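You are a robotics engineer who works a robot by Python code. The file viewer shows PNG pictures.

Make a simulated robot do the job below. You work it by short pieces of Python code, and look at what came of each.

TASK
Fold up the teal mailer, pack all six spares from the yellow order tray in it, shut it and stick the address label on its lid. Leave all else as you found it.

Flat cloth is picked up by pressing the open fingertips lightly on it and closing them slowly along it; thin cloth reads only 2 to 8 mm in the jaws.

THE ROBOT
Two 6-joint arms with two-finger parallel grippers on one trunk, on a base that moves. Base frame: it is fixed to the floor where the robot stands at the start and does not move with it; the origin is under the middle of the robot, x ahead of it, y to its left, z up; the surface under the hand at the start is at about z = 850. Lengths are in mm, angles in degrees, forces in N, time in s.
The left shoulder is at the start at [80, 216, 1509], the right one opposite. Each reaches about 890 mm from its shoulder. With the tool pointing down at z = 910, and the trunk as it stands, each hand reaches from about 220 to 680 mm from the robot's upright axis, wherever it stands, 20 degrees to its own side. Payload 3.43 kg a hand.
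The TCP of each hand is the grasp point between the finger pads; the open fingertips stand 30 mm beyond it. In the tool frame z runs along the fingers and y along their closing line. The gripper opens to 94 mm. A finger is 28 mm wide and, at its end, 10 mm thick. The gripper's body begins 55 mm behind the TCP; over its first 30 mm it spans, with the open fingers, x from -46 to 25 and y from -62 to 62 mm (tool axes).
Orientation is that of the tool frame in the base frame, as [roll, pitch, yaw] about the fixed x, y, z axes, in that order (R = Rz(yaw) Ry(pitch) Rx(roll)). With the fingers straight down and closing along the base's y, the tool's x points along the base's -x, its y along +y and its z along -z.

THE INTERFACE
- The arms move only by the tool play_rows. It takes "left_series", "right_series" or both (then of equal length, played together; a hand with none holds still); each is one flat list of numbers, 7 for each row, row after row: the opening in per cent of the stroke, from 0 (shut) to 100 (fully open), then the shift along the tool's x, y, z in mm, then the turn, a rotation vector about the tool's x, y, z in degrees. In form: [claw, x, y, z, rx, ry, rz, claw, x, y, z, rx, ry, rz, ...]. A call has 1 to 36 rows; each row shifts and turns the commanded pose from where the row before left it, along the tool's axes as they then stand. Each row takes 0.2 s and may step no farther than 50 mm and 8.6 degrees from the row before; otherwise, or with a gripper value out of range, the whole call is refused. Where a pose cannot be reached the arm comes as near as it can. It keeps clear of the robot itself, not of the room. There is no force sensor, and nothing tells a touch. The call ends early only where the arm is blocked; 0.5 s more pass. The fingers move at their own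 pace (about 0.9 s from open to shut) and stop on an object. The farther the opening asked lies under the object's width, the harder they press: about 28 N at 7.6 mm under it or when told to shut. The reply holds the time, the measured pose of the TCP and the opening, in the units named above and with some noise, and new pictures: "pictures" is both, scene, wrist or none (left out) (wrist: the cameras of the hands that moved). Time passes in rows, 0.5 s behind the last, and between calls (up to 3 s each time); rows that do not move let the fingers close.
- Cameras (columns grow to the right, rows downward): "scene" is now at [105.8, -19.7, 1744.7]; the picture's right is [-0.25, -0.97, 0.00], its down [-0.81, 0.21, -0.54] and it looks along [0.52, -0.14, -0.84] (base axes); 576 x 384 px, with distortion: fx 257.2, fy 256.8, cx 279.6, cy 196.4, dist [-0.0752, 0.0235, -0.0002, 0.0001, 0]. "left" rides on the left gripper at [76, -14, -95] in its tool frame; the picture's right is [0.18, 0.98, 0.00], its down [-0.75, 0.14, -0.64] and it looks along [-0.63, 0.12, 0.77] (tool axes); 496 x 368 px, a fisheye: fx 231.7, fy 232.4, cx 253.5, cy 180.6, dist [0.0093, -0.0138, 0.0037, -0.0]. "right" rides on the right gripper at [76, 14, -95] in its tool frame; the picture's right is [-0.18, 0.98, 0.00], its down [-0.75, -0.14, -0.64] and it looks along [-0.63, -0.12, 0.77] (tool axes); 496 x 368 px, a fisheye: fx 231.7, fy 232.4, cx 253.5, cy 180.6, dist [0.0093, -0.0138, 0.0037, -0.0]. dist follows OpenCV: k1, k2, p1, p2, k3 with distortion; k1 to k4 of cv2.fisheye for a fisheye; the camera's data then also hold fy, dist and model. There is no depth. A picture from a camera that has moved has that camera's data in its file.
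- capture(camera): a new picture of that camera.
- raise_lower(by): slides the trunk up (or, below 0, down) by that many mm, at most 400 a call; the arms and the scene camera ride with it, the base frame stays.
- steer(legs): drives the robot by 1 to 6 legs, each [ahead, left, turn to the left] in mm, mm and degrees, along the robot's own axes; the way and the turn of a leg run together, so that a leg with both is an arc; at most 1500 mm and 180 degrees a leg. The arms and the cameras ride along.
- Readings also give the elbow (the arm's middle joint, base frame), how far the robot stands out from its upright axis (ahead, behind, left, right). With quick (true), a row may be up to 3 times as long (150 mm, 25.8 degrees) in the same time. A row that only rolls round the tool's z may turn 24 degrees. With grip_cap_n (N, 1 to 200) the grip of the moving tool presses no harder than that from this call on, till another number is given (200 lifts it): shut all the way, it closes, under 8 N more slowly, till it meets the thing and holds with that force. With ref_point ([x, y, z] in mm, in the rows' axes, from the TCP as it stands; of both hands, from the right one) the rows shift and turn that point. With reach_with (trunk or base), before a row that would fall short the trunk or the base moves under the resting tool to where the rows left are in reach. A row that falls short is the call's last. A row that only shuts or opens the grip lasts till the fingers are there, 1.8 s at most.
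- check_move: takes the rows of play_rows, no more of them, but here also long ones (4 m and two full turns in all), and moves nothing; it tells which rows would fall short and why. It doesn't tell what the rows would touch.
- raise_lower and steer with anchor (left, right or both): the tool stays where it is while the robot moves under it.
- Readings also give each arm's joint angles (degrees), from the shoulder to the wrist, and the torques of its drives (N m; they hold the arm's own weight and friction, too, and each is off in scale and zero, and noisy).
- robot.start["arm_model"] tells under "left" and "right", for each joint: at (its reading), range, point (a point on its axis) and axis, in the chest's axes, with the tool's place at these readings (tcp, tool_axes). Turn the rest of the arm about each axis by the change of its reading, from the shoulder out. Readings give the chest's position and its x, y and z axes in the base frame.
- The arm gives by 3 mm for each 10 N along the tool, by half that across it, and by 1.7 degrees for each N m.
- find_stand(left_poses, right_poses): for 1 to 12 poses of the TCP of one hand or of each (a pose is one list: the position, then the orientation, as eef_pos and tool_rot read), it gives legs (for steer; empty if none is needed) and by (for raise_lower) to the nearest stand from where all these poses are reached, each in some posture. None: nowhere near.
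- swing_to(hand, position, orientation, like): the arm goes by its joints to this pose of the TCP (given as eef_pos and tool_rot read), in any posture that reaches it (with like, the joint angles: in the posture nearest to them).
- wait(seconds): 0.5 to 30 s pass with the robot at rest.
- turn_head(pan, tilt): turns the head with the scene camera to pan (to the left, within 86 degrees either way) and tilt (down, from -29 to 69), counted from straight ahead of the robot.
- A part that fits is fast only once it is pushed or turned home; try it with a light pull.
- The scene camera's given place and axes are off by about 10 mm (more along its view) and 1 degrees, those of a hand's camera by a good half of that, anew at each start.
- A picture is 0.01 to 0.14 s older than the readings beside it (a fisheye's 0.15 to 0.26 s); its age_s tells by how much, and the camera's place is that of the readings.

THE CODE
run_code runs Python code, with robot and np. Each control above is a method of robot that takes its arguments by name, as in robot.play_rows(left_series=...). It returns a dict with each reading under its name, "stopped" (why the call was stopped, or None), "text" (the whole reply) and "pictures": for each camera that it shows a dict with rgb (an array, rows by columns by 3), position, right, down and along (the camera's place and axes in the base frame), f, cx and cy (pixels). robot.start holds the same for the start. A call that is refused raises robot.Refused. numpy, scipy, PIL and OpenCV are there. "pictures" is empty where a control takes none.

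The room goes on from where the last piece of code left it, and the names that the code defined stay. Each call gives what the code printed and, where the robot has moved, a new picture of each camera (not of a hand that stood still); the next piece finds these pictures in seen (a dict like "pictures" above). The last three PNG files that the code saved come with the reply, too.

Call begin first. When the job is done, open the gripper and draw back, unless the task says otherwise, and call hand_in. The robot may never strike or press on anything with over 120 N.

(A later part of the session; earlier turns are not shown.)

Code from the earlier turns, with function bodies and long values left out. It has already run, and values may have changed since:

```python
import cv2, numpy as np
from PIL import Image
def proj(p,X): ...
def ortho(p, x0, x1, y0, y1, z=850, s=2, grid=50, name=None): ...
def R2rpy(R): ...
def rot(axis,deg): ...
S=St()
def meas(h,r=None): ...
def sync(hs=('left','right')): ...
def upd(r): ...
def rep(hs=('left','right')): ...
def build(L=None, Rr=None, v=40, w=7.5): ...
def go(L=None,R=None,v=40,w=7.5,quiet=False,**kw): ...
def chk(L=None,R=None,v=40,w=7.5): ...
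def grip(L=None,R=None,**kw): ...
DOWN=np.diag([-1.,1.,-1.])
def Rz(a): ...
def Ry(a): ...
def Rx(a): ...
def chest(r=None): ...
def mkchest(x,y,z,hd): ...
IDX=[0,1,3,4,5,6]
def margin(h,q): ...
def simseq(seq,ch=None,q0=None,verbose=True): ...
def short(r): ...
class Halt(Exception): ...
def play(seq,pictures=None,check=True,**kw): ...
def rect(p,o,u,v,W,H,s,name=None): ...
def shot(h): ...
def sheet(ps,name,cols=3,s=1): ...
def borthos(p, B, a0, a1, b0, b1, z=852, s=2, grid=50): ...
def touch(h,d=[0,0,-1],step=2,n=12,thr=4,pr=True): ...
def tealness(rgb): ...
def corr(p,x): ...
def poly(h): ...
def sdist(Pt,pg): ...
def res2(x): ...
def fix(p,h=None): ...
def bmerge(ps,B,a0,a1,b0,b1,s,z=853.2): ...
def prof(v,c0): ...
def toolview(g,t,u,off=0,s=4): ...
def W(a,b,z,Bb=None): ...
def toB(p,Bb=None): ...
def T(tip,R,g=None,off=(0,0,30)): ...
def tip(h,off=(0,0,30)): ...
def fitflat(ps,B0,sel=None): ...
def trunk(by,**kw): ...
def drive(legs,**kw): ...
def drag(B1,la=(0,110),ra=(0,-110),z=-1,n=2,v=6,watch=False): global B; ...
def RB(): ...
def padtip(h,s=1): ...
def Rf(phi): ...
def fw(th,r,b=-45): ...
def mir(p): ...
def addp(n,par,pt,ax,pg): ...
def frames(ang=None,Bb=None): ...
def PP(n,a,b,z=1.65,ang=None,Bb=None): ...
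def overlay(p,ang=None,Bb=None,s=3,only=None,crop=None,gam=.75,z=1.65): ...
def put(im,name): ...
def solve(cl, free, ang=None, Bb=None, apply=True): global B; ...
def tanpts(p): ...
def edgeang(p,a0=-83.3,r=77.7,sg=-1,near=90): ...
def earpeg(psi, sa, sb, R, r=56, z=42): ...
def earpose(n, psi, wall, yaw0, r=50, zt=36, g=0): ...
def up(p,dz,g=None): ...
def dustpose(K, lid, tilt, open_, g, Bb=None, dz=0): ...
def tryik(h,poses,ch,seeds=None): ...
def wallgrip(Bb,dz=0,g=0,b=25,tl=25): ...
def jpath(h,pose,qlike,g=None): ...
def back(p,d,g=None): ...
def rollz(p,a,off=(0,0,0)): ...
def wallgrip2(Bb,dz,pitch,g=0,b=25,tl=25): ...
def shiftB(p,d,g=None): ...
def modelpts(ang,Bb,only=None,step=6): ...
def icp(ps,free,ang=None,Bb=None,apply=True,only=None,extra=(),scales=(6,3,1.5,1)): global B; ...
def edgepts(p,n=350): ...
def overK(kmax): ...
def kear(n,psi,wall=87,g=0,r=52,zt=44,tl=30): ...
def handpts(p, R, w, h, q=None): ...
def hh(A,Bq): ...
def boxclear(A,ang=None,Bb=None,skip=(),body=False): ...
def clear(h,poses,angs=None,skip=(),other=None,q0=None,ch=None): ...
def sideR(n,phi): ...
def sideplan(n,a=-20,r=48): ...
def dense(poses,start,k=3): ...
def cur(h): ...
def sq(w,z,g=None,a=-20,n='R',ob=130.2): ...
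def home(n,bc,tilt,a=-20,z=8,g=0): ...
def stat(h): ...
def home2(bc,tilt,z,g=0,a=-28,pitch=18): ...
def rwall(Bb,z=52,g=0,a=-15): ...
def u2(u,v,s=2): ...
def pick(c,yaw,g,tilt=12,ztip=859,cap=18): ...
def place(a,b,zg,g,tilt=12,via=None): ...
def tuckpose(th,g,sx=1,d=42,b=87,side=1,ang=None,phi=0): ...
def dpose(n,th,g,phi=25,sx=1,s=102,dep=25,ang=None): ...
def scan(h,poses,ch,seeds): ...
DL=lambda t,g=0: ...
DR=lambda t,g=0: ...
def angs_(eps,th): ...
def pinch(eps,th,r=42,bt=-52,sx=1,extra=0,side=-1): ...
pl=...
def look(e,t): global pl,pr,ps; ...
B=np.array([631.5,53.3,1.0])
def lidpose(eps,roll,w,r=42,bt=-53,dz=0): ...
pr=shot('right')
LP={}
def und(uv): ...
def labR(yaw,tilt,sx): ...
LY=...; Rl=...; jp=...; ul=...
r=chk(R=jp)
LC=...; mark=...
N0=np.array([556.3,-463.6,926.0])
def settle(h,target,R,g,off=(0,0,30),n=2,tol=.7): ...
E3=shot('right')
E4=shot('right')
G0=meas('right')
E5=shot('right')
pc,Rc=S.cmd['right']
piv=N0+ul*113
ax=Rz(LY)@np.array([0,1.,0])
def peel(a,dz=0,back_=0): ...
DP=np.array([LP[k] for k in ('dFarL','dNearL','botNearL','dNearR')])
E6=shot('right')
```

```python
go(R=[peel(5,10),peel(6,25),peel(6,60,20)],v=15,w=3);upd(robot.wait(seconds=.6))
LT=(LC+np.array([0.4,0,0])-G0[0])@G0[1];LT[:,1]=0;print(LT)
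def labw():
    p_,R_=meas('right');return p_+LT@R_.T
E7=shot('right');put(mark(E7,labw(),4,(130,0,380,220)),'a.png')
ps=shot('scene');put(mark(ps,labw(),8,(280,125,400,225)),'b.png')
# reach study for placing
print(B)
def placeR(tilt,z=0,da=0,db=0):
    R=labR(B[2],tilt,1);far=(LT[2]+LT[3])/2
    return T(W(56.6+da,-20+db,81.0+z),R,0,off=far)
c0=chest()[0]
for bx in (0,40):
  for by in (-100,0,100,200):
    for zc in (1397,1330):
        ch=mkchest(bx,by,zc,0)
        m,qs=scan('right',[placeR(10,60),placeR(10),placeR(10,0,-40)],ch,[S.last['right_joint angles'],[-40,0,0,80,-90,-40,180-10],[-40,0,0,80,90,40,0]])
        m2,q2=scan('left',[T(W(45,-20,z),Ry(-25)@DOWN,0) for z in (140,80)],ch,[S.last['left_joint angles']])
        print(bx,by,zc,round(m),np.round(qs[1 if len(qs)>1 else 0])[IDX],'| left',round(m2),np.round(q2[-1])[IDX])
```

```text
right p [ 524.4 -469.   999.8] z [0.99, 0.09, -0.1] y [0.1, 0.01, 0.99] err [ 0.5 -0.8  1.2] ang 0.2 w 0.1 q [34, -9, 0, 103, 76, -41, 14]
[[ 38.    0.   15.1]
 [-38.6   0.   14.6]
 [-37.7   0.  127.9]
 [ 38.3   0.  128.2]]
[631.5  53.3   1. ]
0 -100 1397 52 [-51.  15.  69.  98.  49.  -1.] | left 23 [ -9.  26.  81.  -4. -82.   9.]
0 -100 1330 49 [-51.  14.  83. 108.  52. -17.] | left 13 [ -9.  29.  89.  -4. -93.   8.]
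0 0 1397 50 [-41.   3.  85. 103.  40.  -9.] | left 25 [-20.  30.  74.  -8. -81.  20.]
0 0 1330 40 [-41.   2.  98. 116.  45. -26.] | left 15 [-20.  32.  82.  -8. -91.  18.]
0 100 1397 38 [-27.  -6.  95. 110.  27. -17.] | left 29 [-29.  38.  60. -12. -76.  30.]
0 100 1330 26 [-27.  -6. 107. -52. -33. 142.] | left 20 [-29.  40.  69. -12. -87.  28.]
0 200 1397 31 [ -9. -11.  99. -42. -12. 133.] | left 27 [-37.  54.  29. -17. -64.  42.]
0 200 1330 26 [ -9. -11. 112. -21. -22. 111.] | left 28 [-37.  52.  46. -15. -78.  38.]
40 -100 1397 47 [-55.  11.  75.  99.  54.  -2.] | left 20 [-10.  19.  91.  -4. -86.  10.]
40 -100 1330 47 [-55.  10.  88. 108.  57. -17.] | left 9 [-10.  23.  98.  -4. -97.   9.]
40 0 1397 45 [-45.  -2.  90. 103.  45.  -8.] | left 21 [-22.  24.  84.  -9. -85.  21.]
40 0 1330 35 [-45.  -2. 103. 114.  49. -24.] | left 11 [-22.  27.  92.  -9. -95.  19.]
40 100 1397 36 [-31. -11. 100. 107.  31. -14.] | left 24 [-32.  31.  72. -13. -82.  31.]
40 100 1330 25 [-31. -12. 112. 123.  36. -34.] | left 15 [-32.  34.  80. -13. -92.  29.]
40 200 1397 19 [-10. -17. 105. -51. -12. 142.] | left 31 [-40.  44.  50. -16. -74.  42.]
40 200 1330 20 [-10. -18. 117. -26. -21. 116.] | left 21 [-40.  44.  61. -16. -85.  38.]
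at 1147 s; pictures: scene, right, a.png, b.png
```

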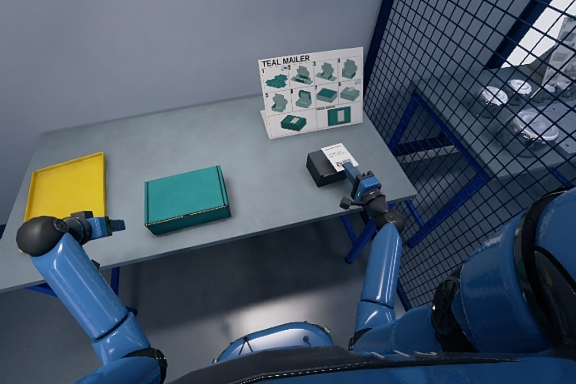

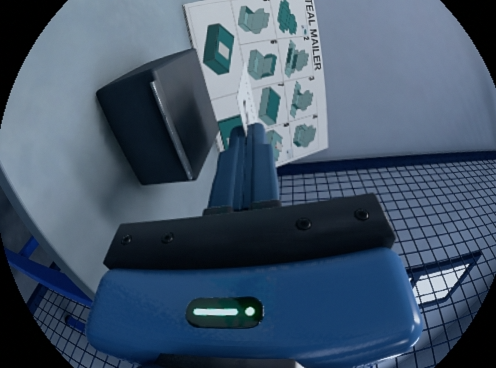

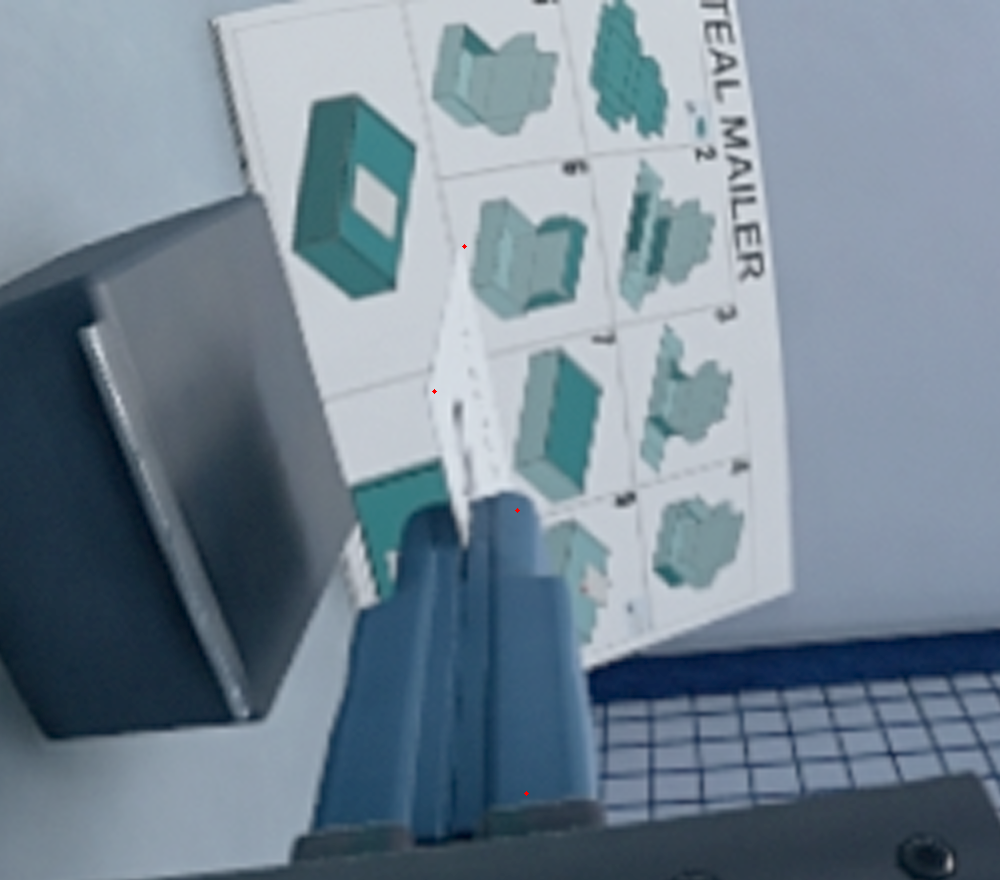

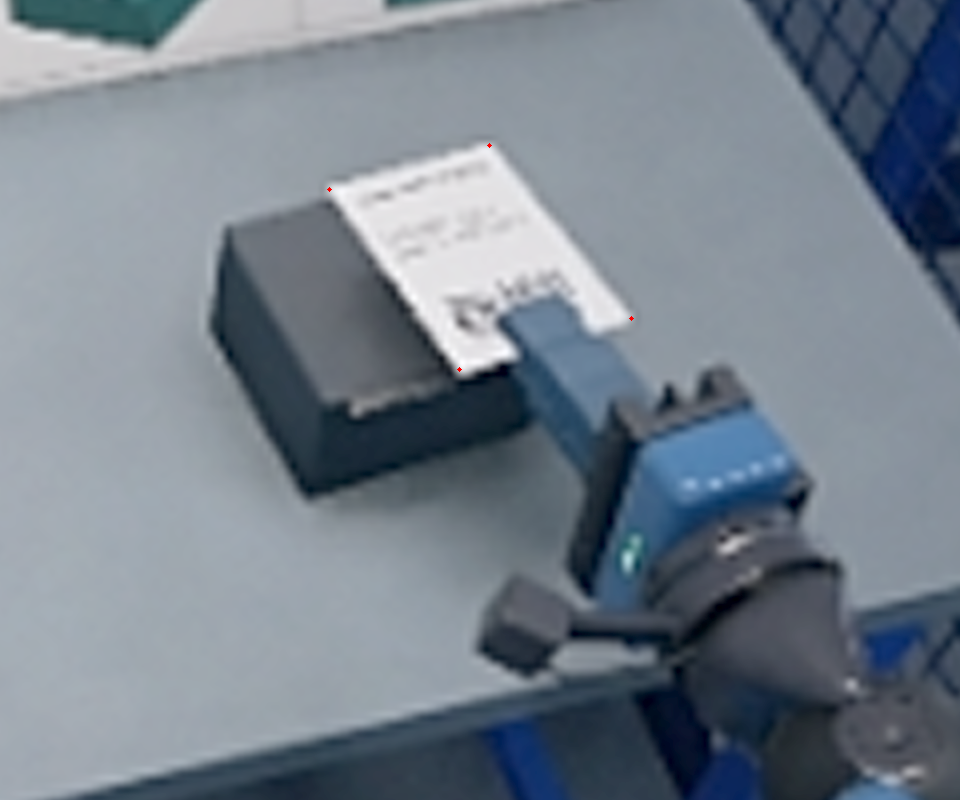

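```python
pR,RR=S.cmd['right']
go(R=(pR+np.array([-10,0,40]),RR,0),v=25,quiet=True)
drive([[0.,200.,0.]]);print(chest()[0]);rep()
wps=[T(W(0,200,170),Ry(-20)@DOWN,100),T(W(30,10,160),Ry(-12)@DOWN,100)]
clear('left',wps);r=chk(L=wps)
if 'every row' in r['text']:
    go(L=wps,v=35);robot.wait(seconds=.6)
    BV=[shot('left')];ps=shot('scene')
    put(overlay(BV[0],s=2,only=['lid','F','pL','pR']),'a.png')
    ortho(fix(BV[0]),520,740,-100,200,z=930.5,s=3.3,grid=20,name='b.png')
```

```text
base [-3.2, 104.8, 0.1] None
[  -5.   108.4 1397.5]
left p [ 503.3  458.6 1021.4] z [0.5, -0.0, -0.87] y [-0.0, 1.0, -0.0] err [0. 0. 0.] ang 0.0 w 65.4 q [23, 6, 0, 120, 11, -98, -18]
right p [ 515.6 -257.6 1039.4] z [0.99, 0.09, -0.1] y [0.1, 0.01, 1.0] err [0. 0. 0.] ang 0.0 w 0.1 q [35, -10, 0, 111, 69, -44, 23]
0 ik 0 [-8, 27, 98, -3, -105, 7] hand 351 box ('pL', 86.9) minz 165
1 ik 0 [-26, 46, 64, -5, -98, 25] hand 241 box ('lid', 75.3) minz 156
every row is in reach
left p [ 656.4   61.7 1036.8] z [0.21, 0.0, -0.98] y [-0.0, 1.0, 0.0] err [ 1.3 -2.1 -2.5] ang 0.4 w 94.2 q [-26, 46, 0, 64, -5, -98, 24]
at 1155 s; pictures: scene, right, left, a.png, b.png
```

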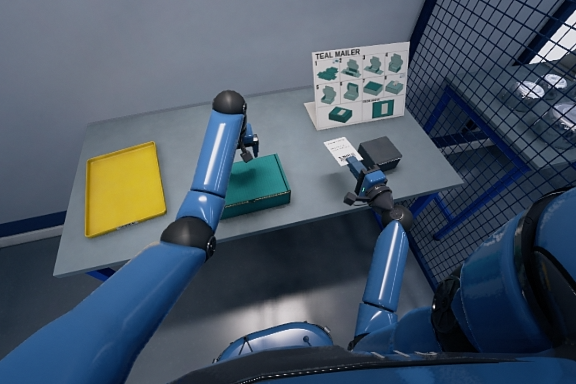

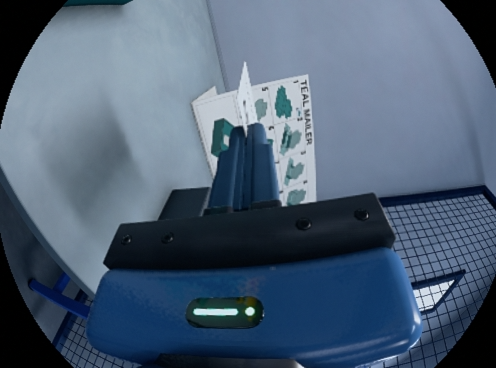

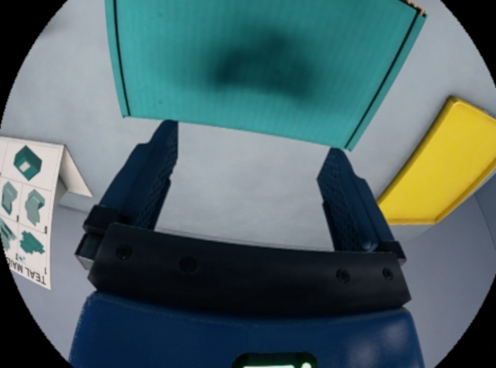

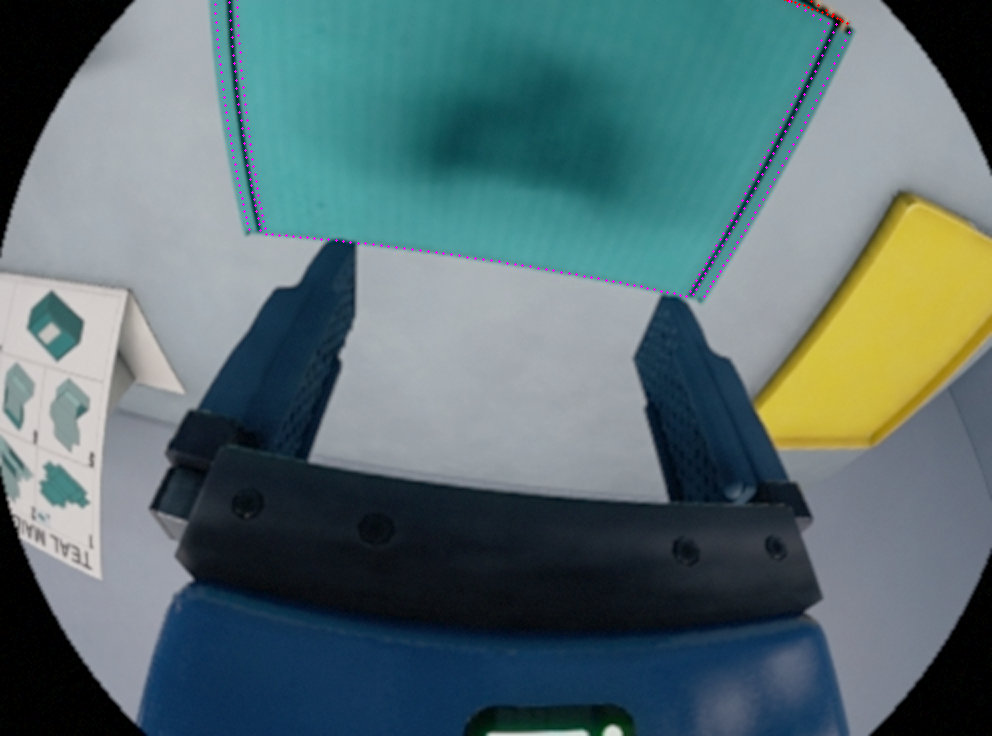

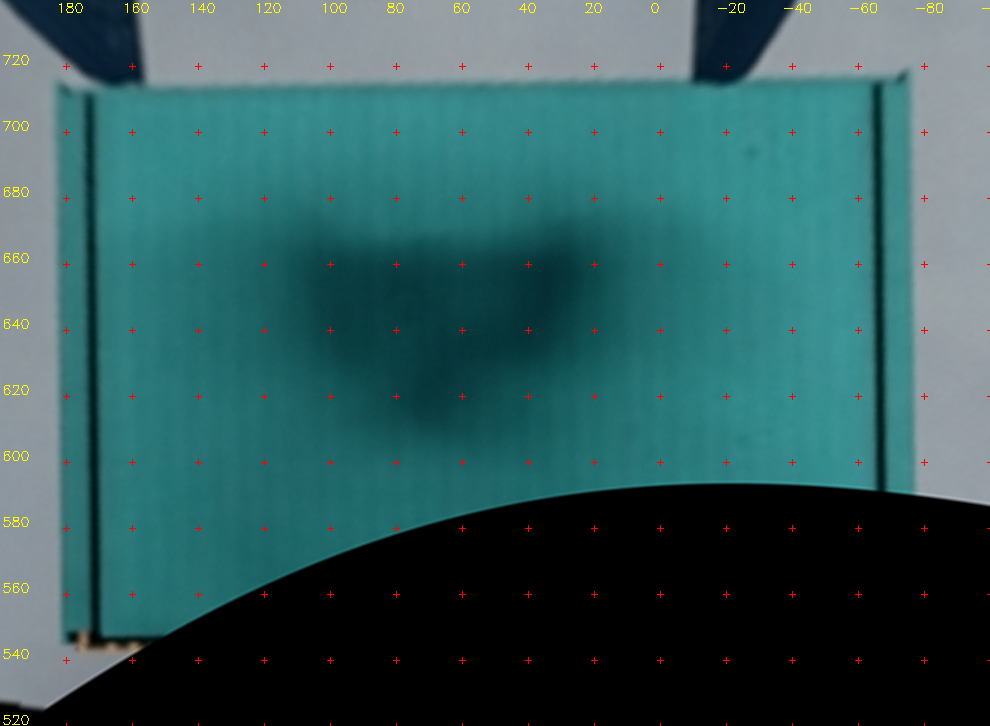

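```python
B=np.array([630,52.5,.65])
Ro=Ry(-12)@Rx(-22)@Rz(-90)@DOWN
wps=[T(W(20,60,150),Ry(-12)@Rz(-45)@DOWN,100),T(W(10,105,125),Ro,100)]
clear('left',wps);r=chk(L=wps)
if 'every row' in r['text']: go(L=wps,v=35)
hov=placeR(10,75)
m,qs=scan('right',[hov,placeR(10),placeR(10,0,-40)],chest(),[[-27,-6,0,95,110,27,-17]]);print(m,np.round(qs))
jp=jpath('right',hov,qs[0],0);clear('right',jp[::2])
for p_,R_,g_ in jp[::2]:
    Lw=p_+LT@R_.T;print(p_,'label minz %.0f'%Lw[:,2].min())
r=chk(R=jp)
```

```text
0 ik 0 [-21, 39, 74, -4, -102, -25] hand 291 box ('lid', 58.6) minz 139
1 ik 0 [-8, 30, 82, 20, -97, -79] hand 361 box ('lid', 28.4) minz 109
every row is in reach
left p [ 633.5  168.3 1000.8] z [0.19, -0.37, -0.91] y [0.98, 0.0, 0.21] err [ 0.5 -0.5 -1.4] ang 0.2 w 94.2 q [-8, 30, 0, 82, 20, -96, -79]
33.756509470309794 [[-26.  -6.   0. 108. 130.  34. -41.]
 [-26.  -6.   0.  95. 110.  27. -18.]
 [-30. -11.   0. 100. 108.  30. -15.]]
q1 [-26.4  -5.9   0.  108.3 130.2  33.9 -40.8] tip range [ 562.3 -233.1 1023. ] [ 613.3   31.7 1112.7]
0 ik 0 [29, -10, 111, 74, -37, 18] hand 340 box ('sR', 181.1) minz 135
1 ik 0 [19, -9, 111, 84, -24, 8] hand 291 box ('sR', 150.9) minz 134
2 ik 0 [9, -8, 110, 94, -11, -3] hand 243 box ('sR', 129.9) minz 134
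3 ik 0 [-1, -8, 110, 103, 2, -13] hand 196 box ('F', 112.9) minz 134
4 ik 0 [-11, -7, 109, 115, 15, -25] hand 153 box ('F', 97.6) minz 134
5 ik 0 [-21, -6, 109, 125, 27, -35] hand 111 box ('F', 81.0) minz 134
[ 532.4 -236.  1059.2] label minz 1058
[ 556.8 -194.1 1089.9] label minz 1090
[ 572.4 -153.2 1105.2] label minz 1108
[ 581.7 -110.  1102.7] label minz 1105
[ 583.4  -60.1 1083. ] label minz 1083
[ 572.7   -1.2 1049.1] label minz 1039
every row is in reach
at 1158 s; pictures: scene, left
```

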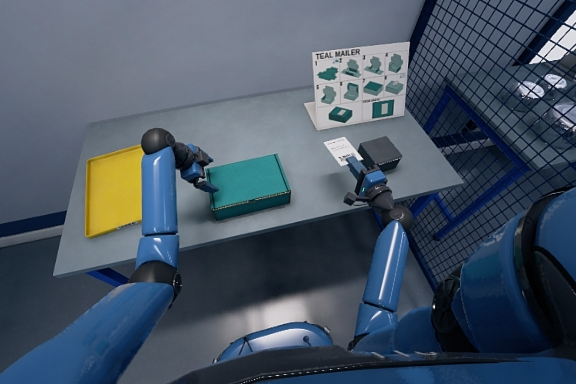

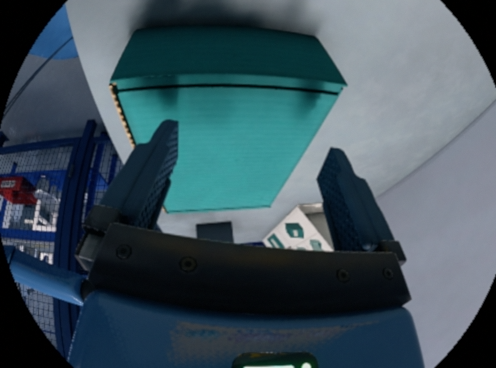

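```python
r=upd(robot.swing_to(hand='right',position=[float(x) for x in hov[0]],orientation=[float(x) for x in R2rpy(hov[1])],like=[float(x) for x in qs[0]]))
print(r['stopped'],short(r));upd(robot.wait(seconds=.6));sync(['right']);rep(['right'])
go(R=placeR(10,25),v=20);upd(robot.wait(seconds=.6))
pl=shot('left');pr=shot('right')
TG=np.array([W(a,b,81.2) for a,b in ((-56.6,18),(-56.6,-58),(56.6,-58),(56.6,18))])
put(mark(pl,np.r_[labw(),TG],4,(120,70,370,250)),'a.png');put(mark(pr,np.r_[labw(),TG],4,(130,0,380,220)),'b.png')
print([toB(x) for x in labw()])
```

```text
Traceback (most recent call last):
  File "code173", line 1, in <module>
    r=upd(robot.swing_to(hand='right',position=[float(x) for x in hov[0]],orientation=[float(x) for x in R2rpy(hov[1])],like=[float(x) for x in qs[0]]))
          ~~~~~~~~~~~~~~^^^^^^^^^^^^^^^^^^^^^^^^^^^^^^^^^^^^^^^^^^^^^^^^^^^^^^^^^^^^^^^^^^^^^^^^^^^^^^^^^^^^^^^^^^^^^^^^^^^^^^^^^^^^^^^^^^^^^^^^^^^^^^^
Refused: it found no way there; nothing moved
at 1158 s; pictures: scene
```

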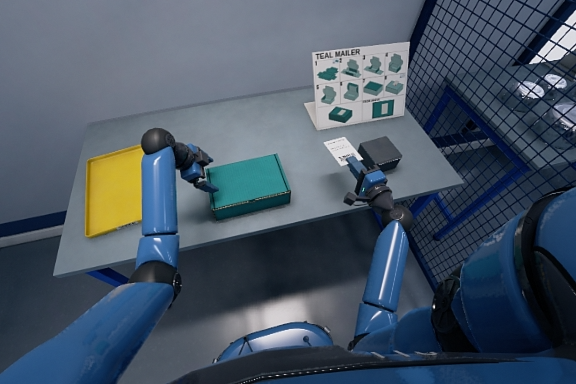

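```python
print(len(jp))
for k,(p_,R_,g_) in enumerate(jp):
    pass
go(R=jp[:5]);robot.wait(seconds=.5)
r=chk(R=jp[5:])
if 'every row' in r['text']:
    go(R=jp[5:9]);upd(robot.wait(seconds=.5));rep(['right']);print(S.last['right_elbow'] if 'right_elbow' in S.last else [k for k in S.last])
```

```text
12
right p [ 571.8 -155.9 1106.9] z [0.98, 0.03, 0.21] y [-0.21, 0.01, 0.98] err [-0.6 -2.7  1.7] ang 0.4 w 0.1 q [10, -8, 0, 111, 92, -11, -1]
every row is in reach
right p [ 584.1  -60.3 1080.6] z [0.99, -0.04, 0.1] y [-0.1, -0.04, 0.99] err [ 0.7 -0.2 -2.4] ang 0.3 w 0.1 q [-11, -7, 0, 109, 116, 14, -25]
right p [ 584.4  -60.5 1080.6] z [0.99, -0.04, 0.1] y [-0.1, -0.04, 0.99] err [ 1.  -0.4 -2.4] ang 0.3 w 0.1 q [-11, -7, 0, 109, 116, 14, -25]
[68.6, -112.7, 1032.4]
at 1162 s; pictures: scene, right
```

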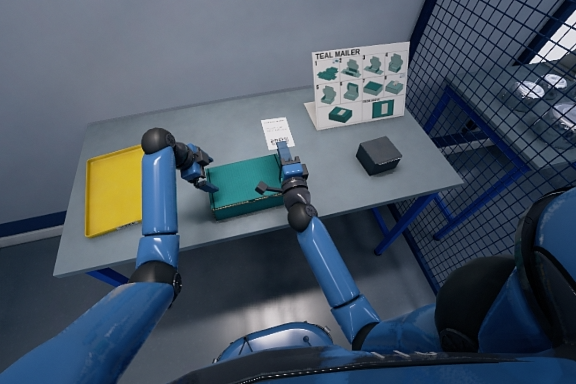

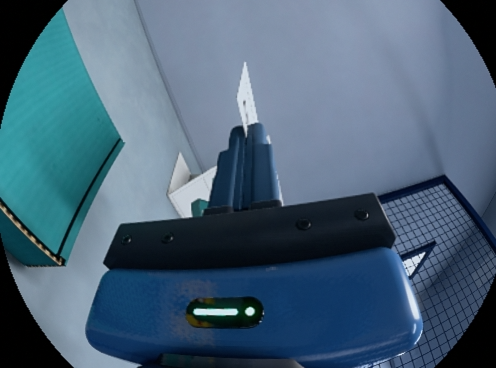

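```python
rest=jp[9:]+[placeR(10,25)]
r=chk(R=rest+[placeR(10,0),placeR(10,4,-25),placeR(10,40,-30)],v=20,w=4)
if 'every row' in r['text']:
    go(R=rest,v=25);upd(robot.wait(seconds=.6))
    pl=shot('left');pr=shot('right')
    TG=np.array([W(a,b,81.2) for a,b in ((-56.6,18),(-56.6,-58),(56.6,-58),(56.6,18))])
    put(mark(pl,np.r_[labw(),TG],4,(120,70,370,250)),'a.png');put(mark(pr,np.r_[labw(),TG],4,(130,0,380,220)),'b.png')
    print([toB(x) for x in labw()])
```

```text
every row is in reach
right p [557.7  29.8 976.4] z [0.99, 0.01, -0.17] y [0.17, -0.0, 0.99] err [-3.  -1.6 -1.8] ang 0.3 w 0.1 q [-26, -7, 0, 100, 117, 28, -25]
[array([-57.9,  16.2, 124.1]), array([-58.2, -60.4, 123.8]), array([ 53.4, -59.1, 104.1]), array([ 53.5,  16.9, 104.4])]
at 1166 s; pictures: scene, right, a.png, b.png
```

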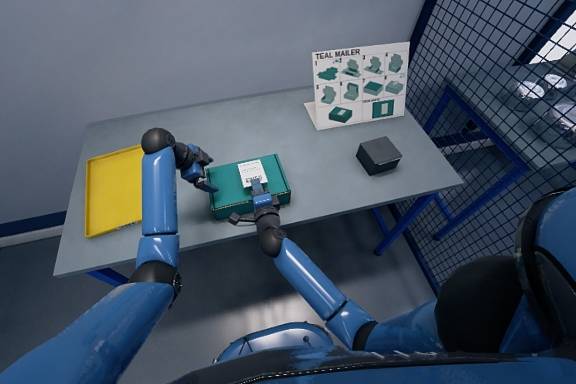

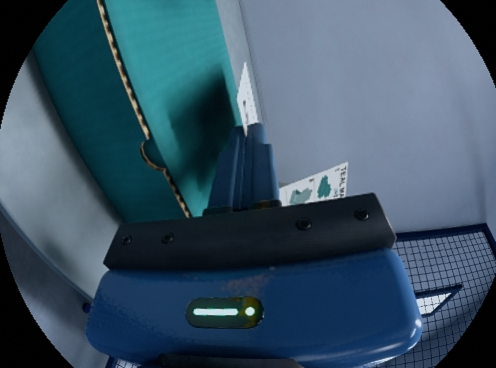

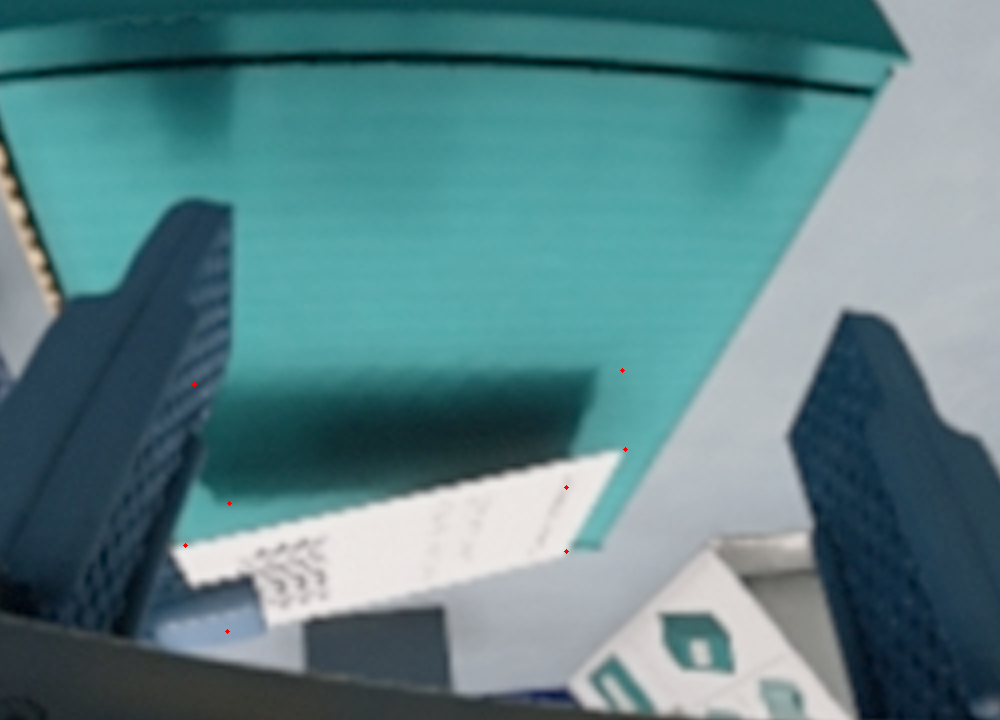

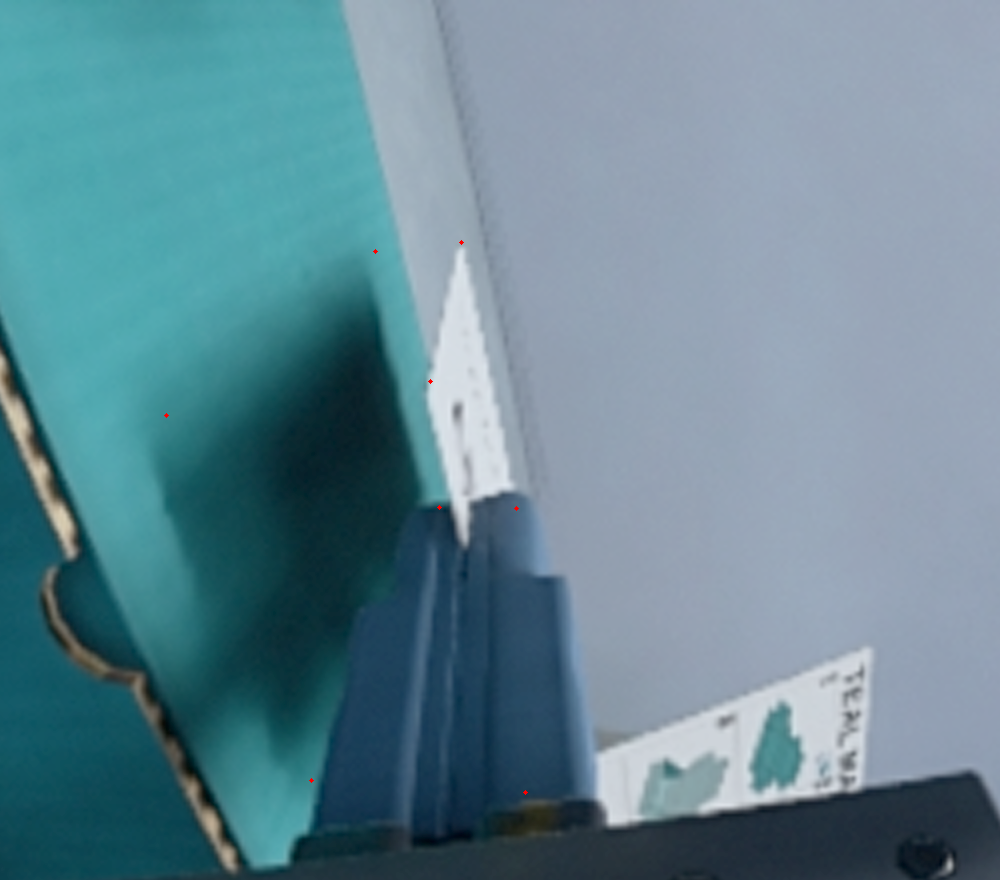

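```python
far=(LT[2]+LT[3])/2;Rp=labR(B[2],9.5,1)
def views():
    global pl,pr
    pl=shot('left');pr=shot('right')
    put(mark(pl,np.r_[TG],5,(140,120,310,240)),'a.png');put(mark(pr,np.r_[TG],5,(170,40,330,220)),'b.png')
go(R=T(W(57+2,-20+1,81.2+8),Rp,0,off=far),v=6,quiet=True);upd(robot.wait(seconds=.6))
settle('right',W(57,-20,81.2+5),Rp,0,off=far)
p_,_=S.cmd['right'];go(R=(p_-[0,0,3],Rp,0),v=2,quiet=True);upd(robot.wait(seconds=.6))
print([toB(x) for x in labw()]);views()
```

```text
tip err [-0.6 -0.6  1.7]
[array([-53.4,  17.7, 102.8]), array([-53.6, -58.9, 102.7]), array([ 58.1, -57.6,  84. ]), array([58.2, 18.3, 84.1])]
at 1172 s; pictures: scene, right, a.png, b.png
```

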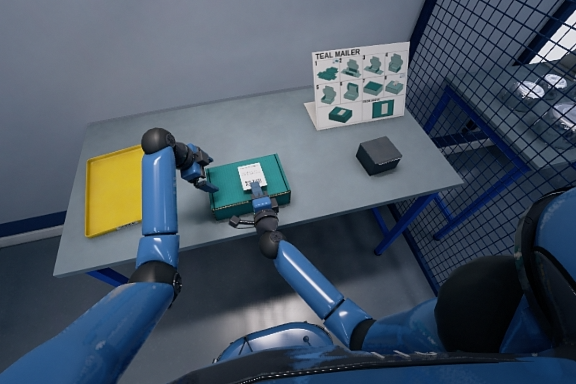

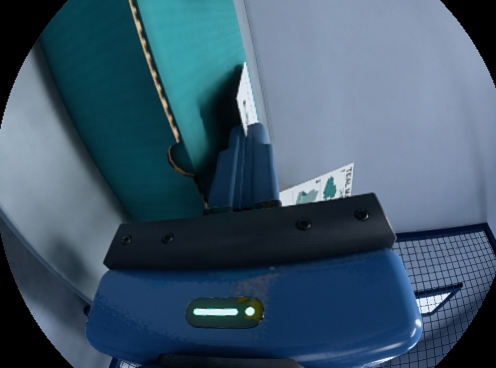

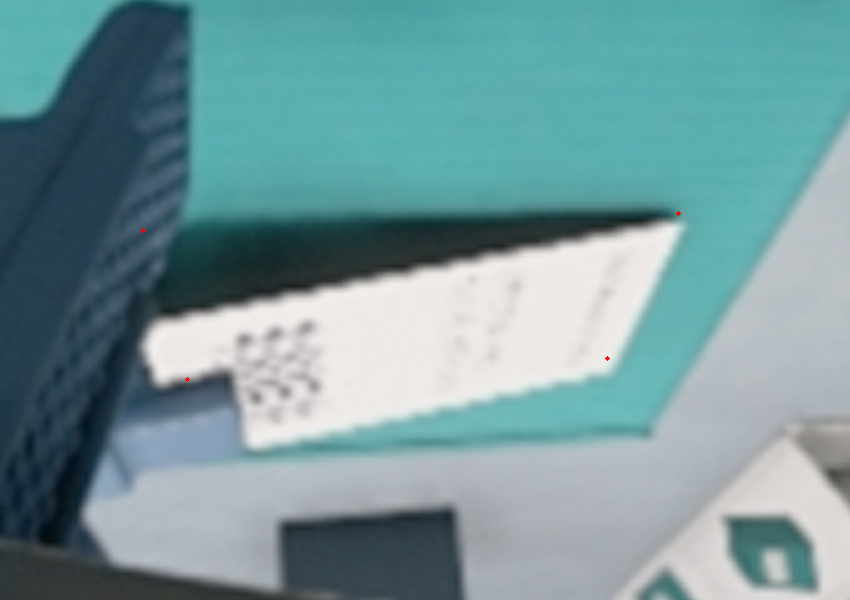

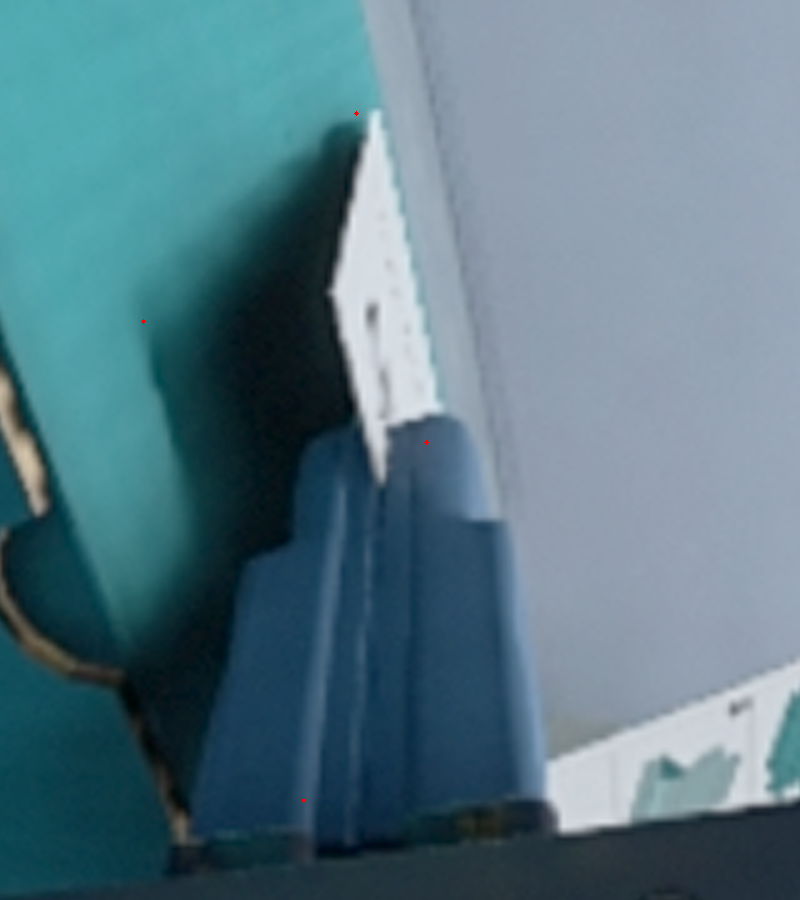

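```python
p_,_=S.cmd['right'];go(R=(p_-[0.5,0,3.5],Rp,0),v=2,quiet=True);upd(robot.wait(seconds=.8))
print([toB(x) for x in labw()]);views();Image.open('a.png').save('c.png')
grip(R=7,quiet=True);upd(robot.wait(seconds=.8));rep(['right']);views()
```

```text
[array([-55.6,  18. , 100.2]), array([-55.8, -58.6, 100.1]), array([ 55.9, -57.4,  81.4]), array([56. , 18.6, 81.5])]
right p [560.1  31.6 952.2] z [0.99, 0.01, -0.17] y [0.17, 0.0, 0.99] err [-1.7 -0.8  0.8] ang 0.2 w 5.8 q [-26, -6, 0, 94, 108, 26, -15]
at 1178 s; pictures: scene, right, c.png, a.png, b.png
```

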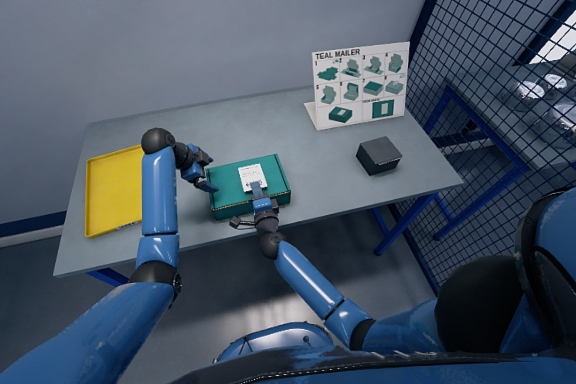

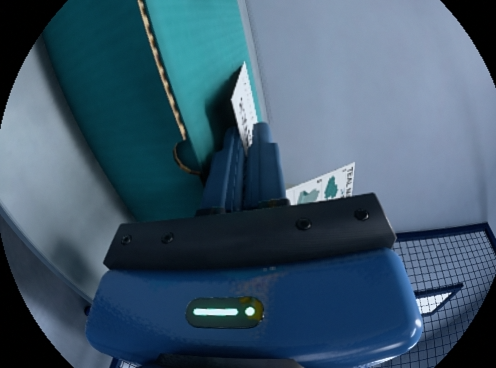

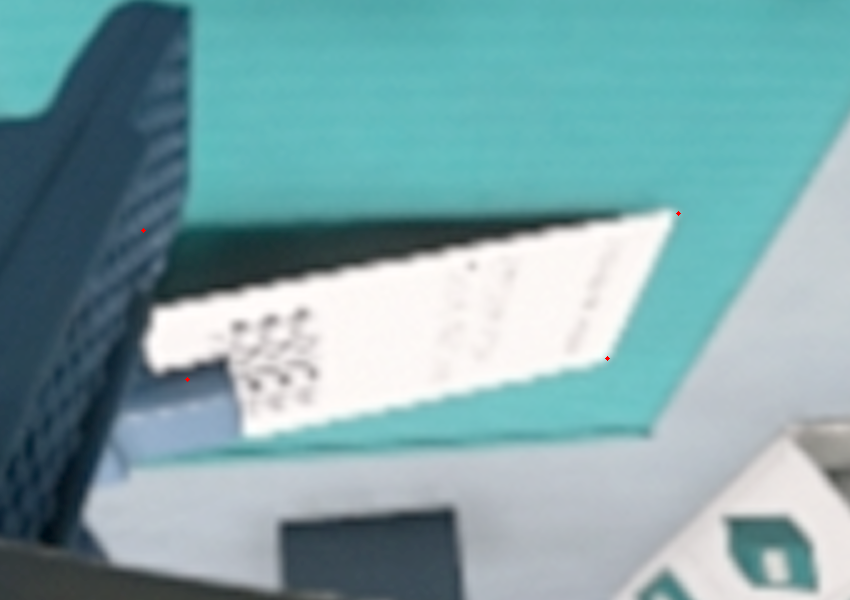

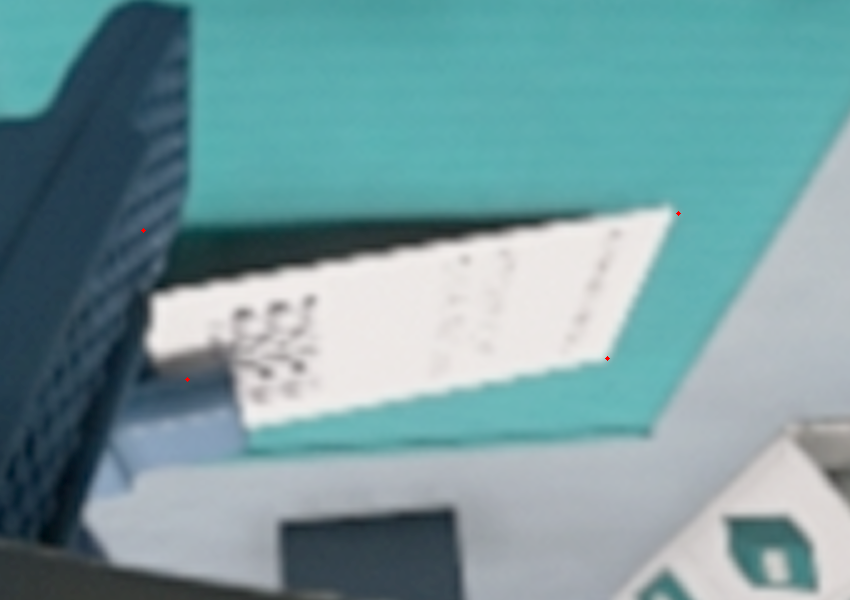

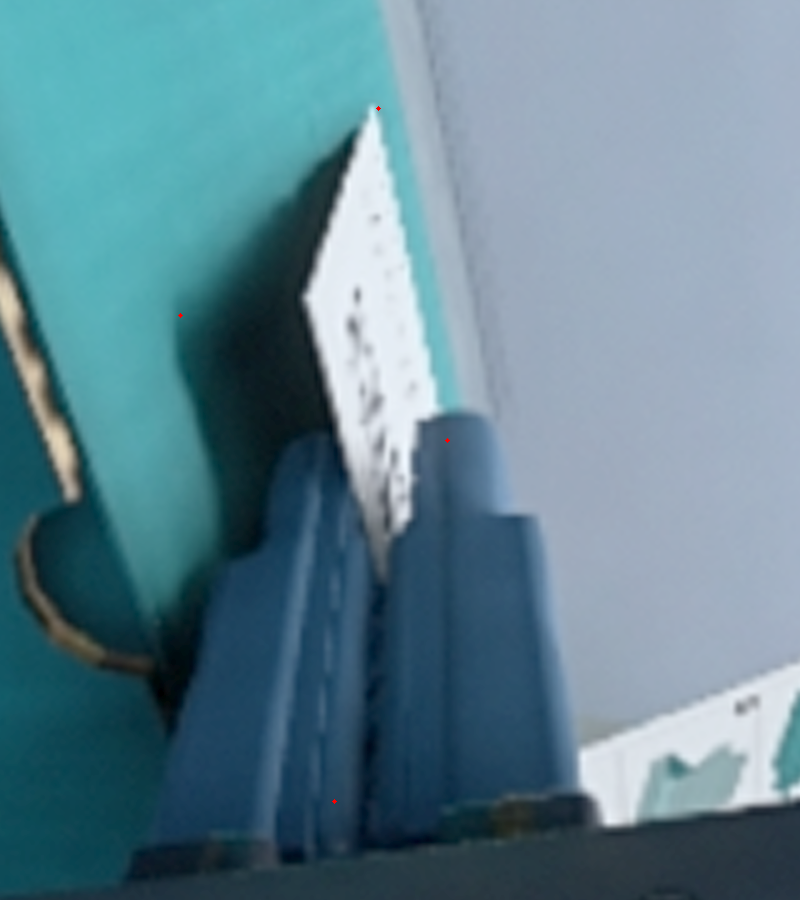

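```python
def labfar(p):
    # far-left corner of the label from the left camera
    im=p['rgb'].astype(int);m=(im.min(2)>170)&(im.max(2)-im.min(2)<30)
    sub=np.zeros_like(m);sub[150:200,200:285]=m[150:200,200:285]
    ys,xs=np.nonzero(sub);k=np.argmax(xs-ys*1.0);return xs[k],ys[k]
Image.open('a.png').save('c.png')
p_,_=S.cmd['right'];go(R=(p_-Rp[:,2]*5,Rp,7),v=5,quiet=True);upd(robot.wait(seconds=.8));rep(['right']);views()
```

```text
right p [556.4  29.8 953.6] z [0.99, 0.01, -0.17] y [0.17, 0.0, 0.99] err [-0.5 -2.5  1.4] ang 0.2 w 5.8 q [-27, -7, 0, 95, 108, 27, -15]
at 1180 s; pictures: scene, right, c.png, a.png, b.png
```

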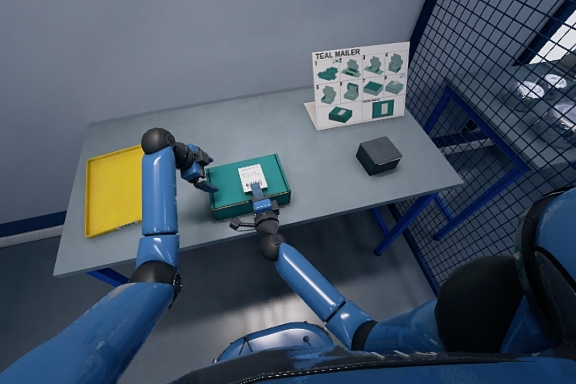

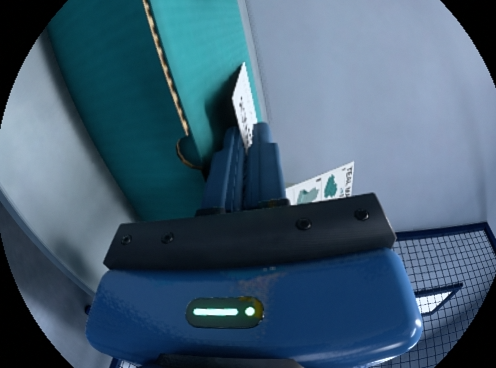

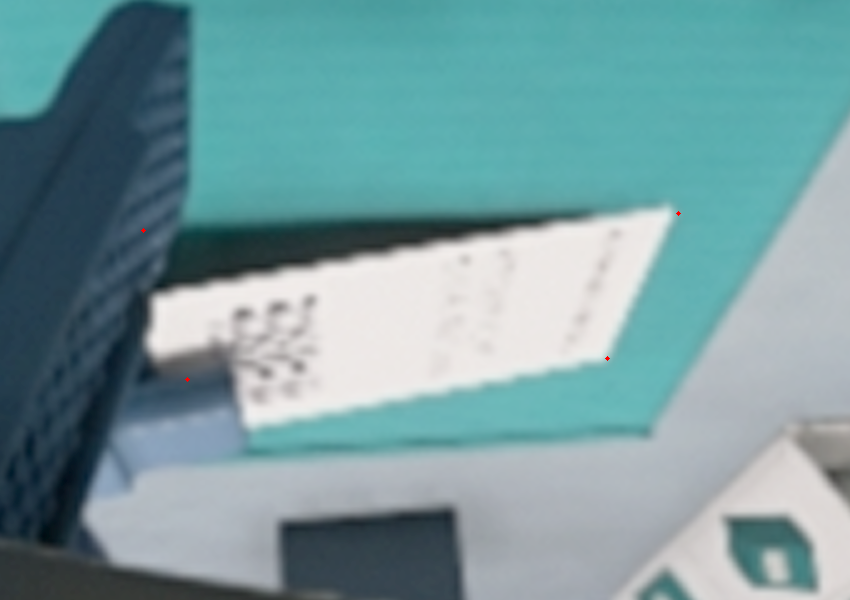

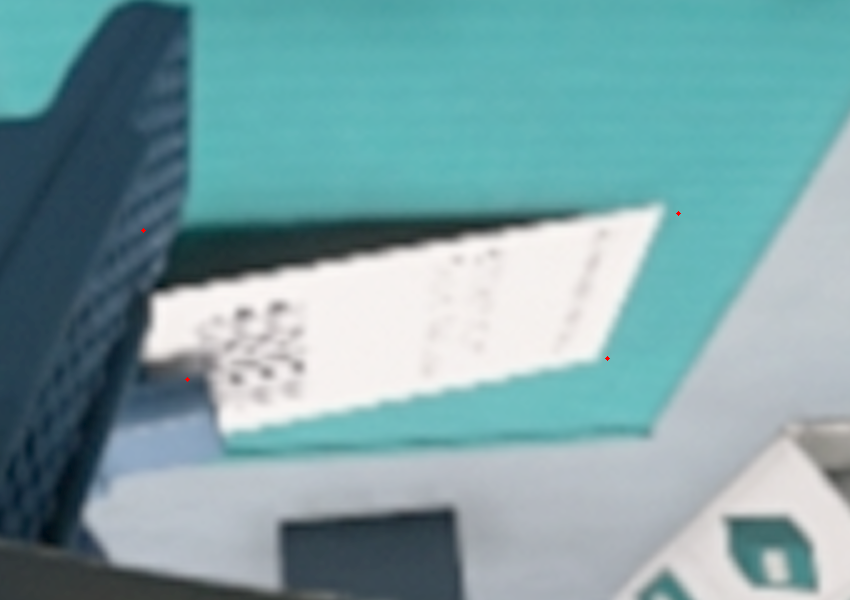

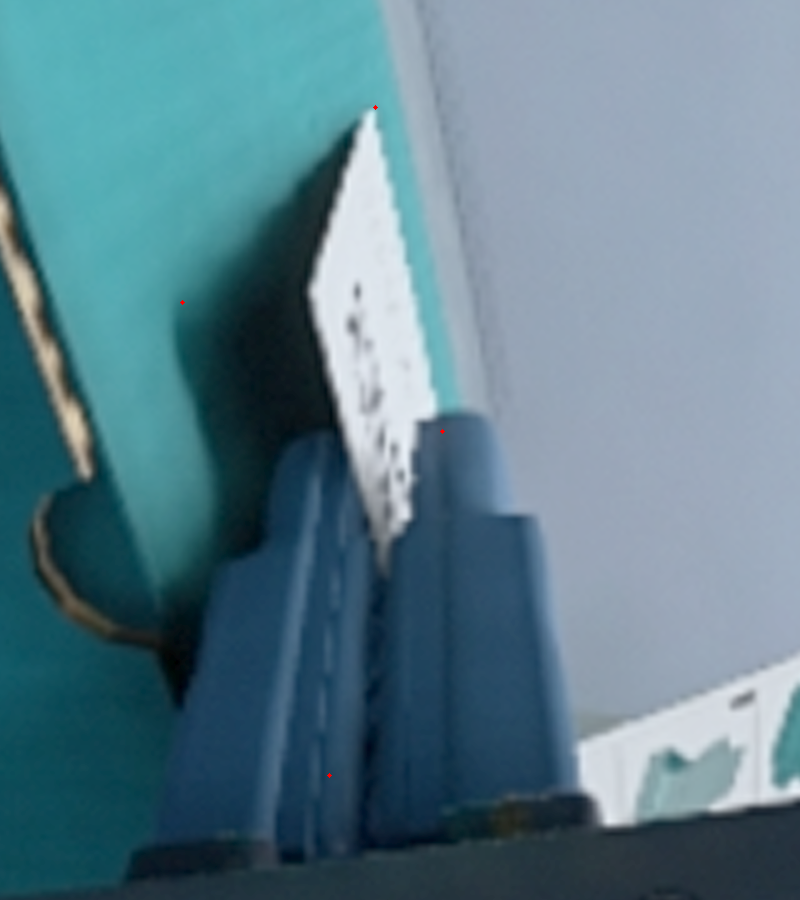

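```python
grip(R=0,quiet=True);upd(robot.wait(seconds=.5))
p_,_=S.cmd['right'];go(R=(p_+[3.5,1.5,-.8],Rp,0),v=2,quiet=True);upd(robot.wait(seconds=.8));rep(['right']);views()
Rq=RB()@Ry(-12)@DOWN;OFFQ=(11,0,30)
wps=[T(W(40,70,140),Ry(-12)@Rz(-45)@DOWN,0),T(W(50,-20,125),Rq,0,OFFQ),T(W(50,-20,92),Rq,0,OFFQ)]
seq=build(wps);clear('left',seq['left'][::2]+[T(W(50,-20,78),Rq,0,OFFQ)],skip=('lid',))
r=chk(L=wps+[T(W(50,-20,76),Rq,0,OFFQ)])
```

```text
right p [559.2  32.8 952.6] z [0.99, 0.01, -0.17] y [0.17, 0.0, 0.99] err [-1.2 -1.   1.2] ang 0.2 w 0.0 q [-27, -6, 0, 94, 108, 27, -15]
0 ik 0 [-10, 31, 82, 17, -96, -71] hand 108 box ('dL', 40.8) minz 121
1 ik 0 [-13, 33, 80, 9, -96, -56] hand 106 box ('dL', 48.6) minz 126
2 ik 0 [-17, 37, 75, 2, -97, -41] hand 106 box ('dL', 57.1) minz 131
3 ik 0 [-20, 41, 68, -4, -98, -26] hand 107 box ('dL', 66.5) minz 136
4 ik 0 [-22, 44, 62, -5, -95, -11] hand 92 box ('K', 61.2) minz 132
5 ik 0 [-24, 47, 55, -5, -92, 4] hand 84 box ('K', 55.6) minz 129
6 ik 0 [-26, 51, 47, -5, -87, 20] hand 85 box ('K', 50.3) minz 125
7 ik 0 [-27, 55, 33, -6, -78, 28] hand 66 box ('K', 17.5) minz 90
8 ik 0 [-27, 56, 28, -6, -74, 29] hand 57 box ('K', 8.7) minz 76
every row is in reach
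at 1184 s; pictures: scene, right, a.png, b.png
```

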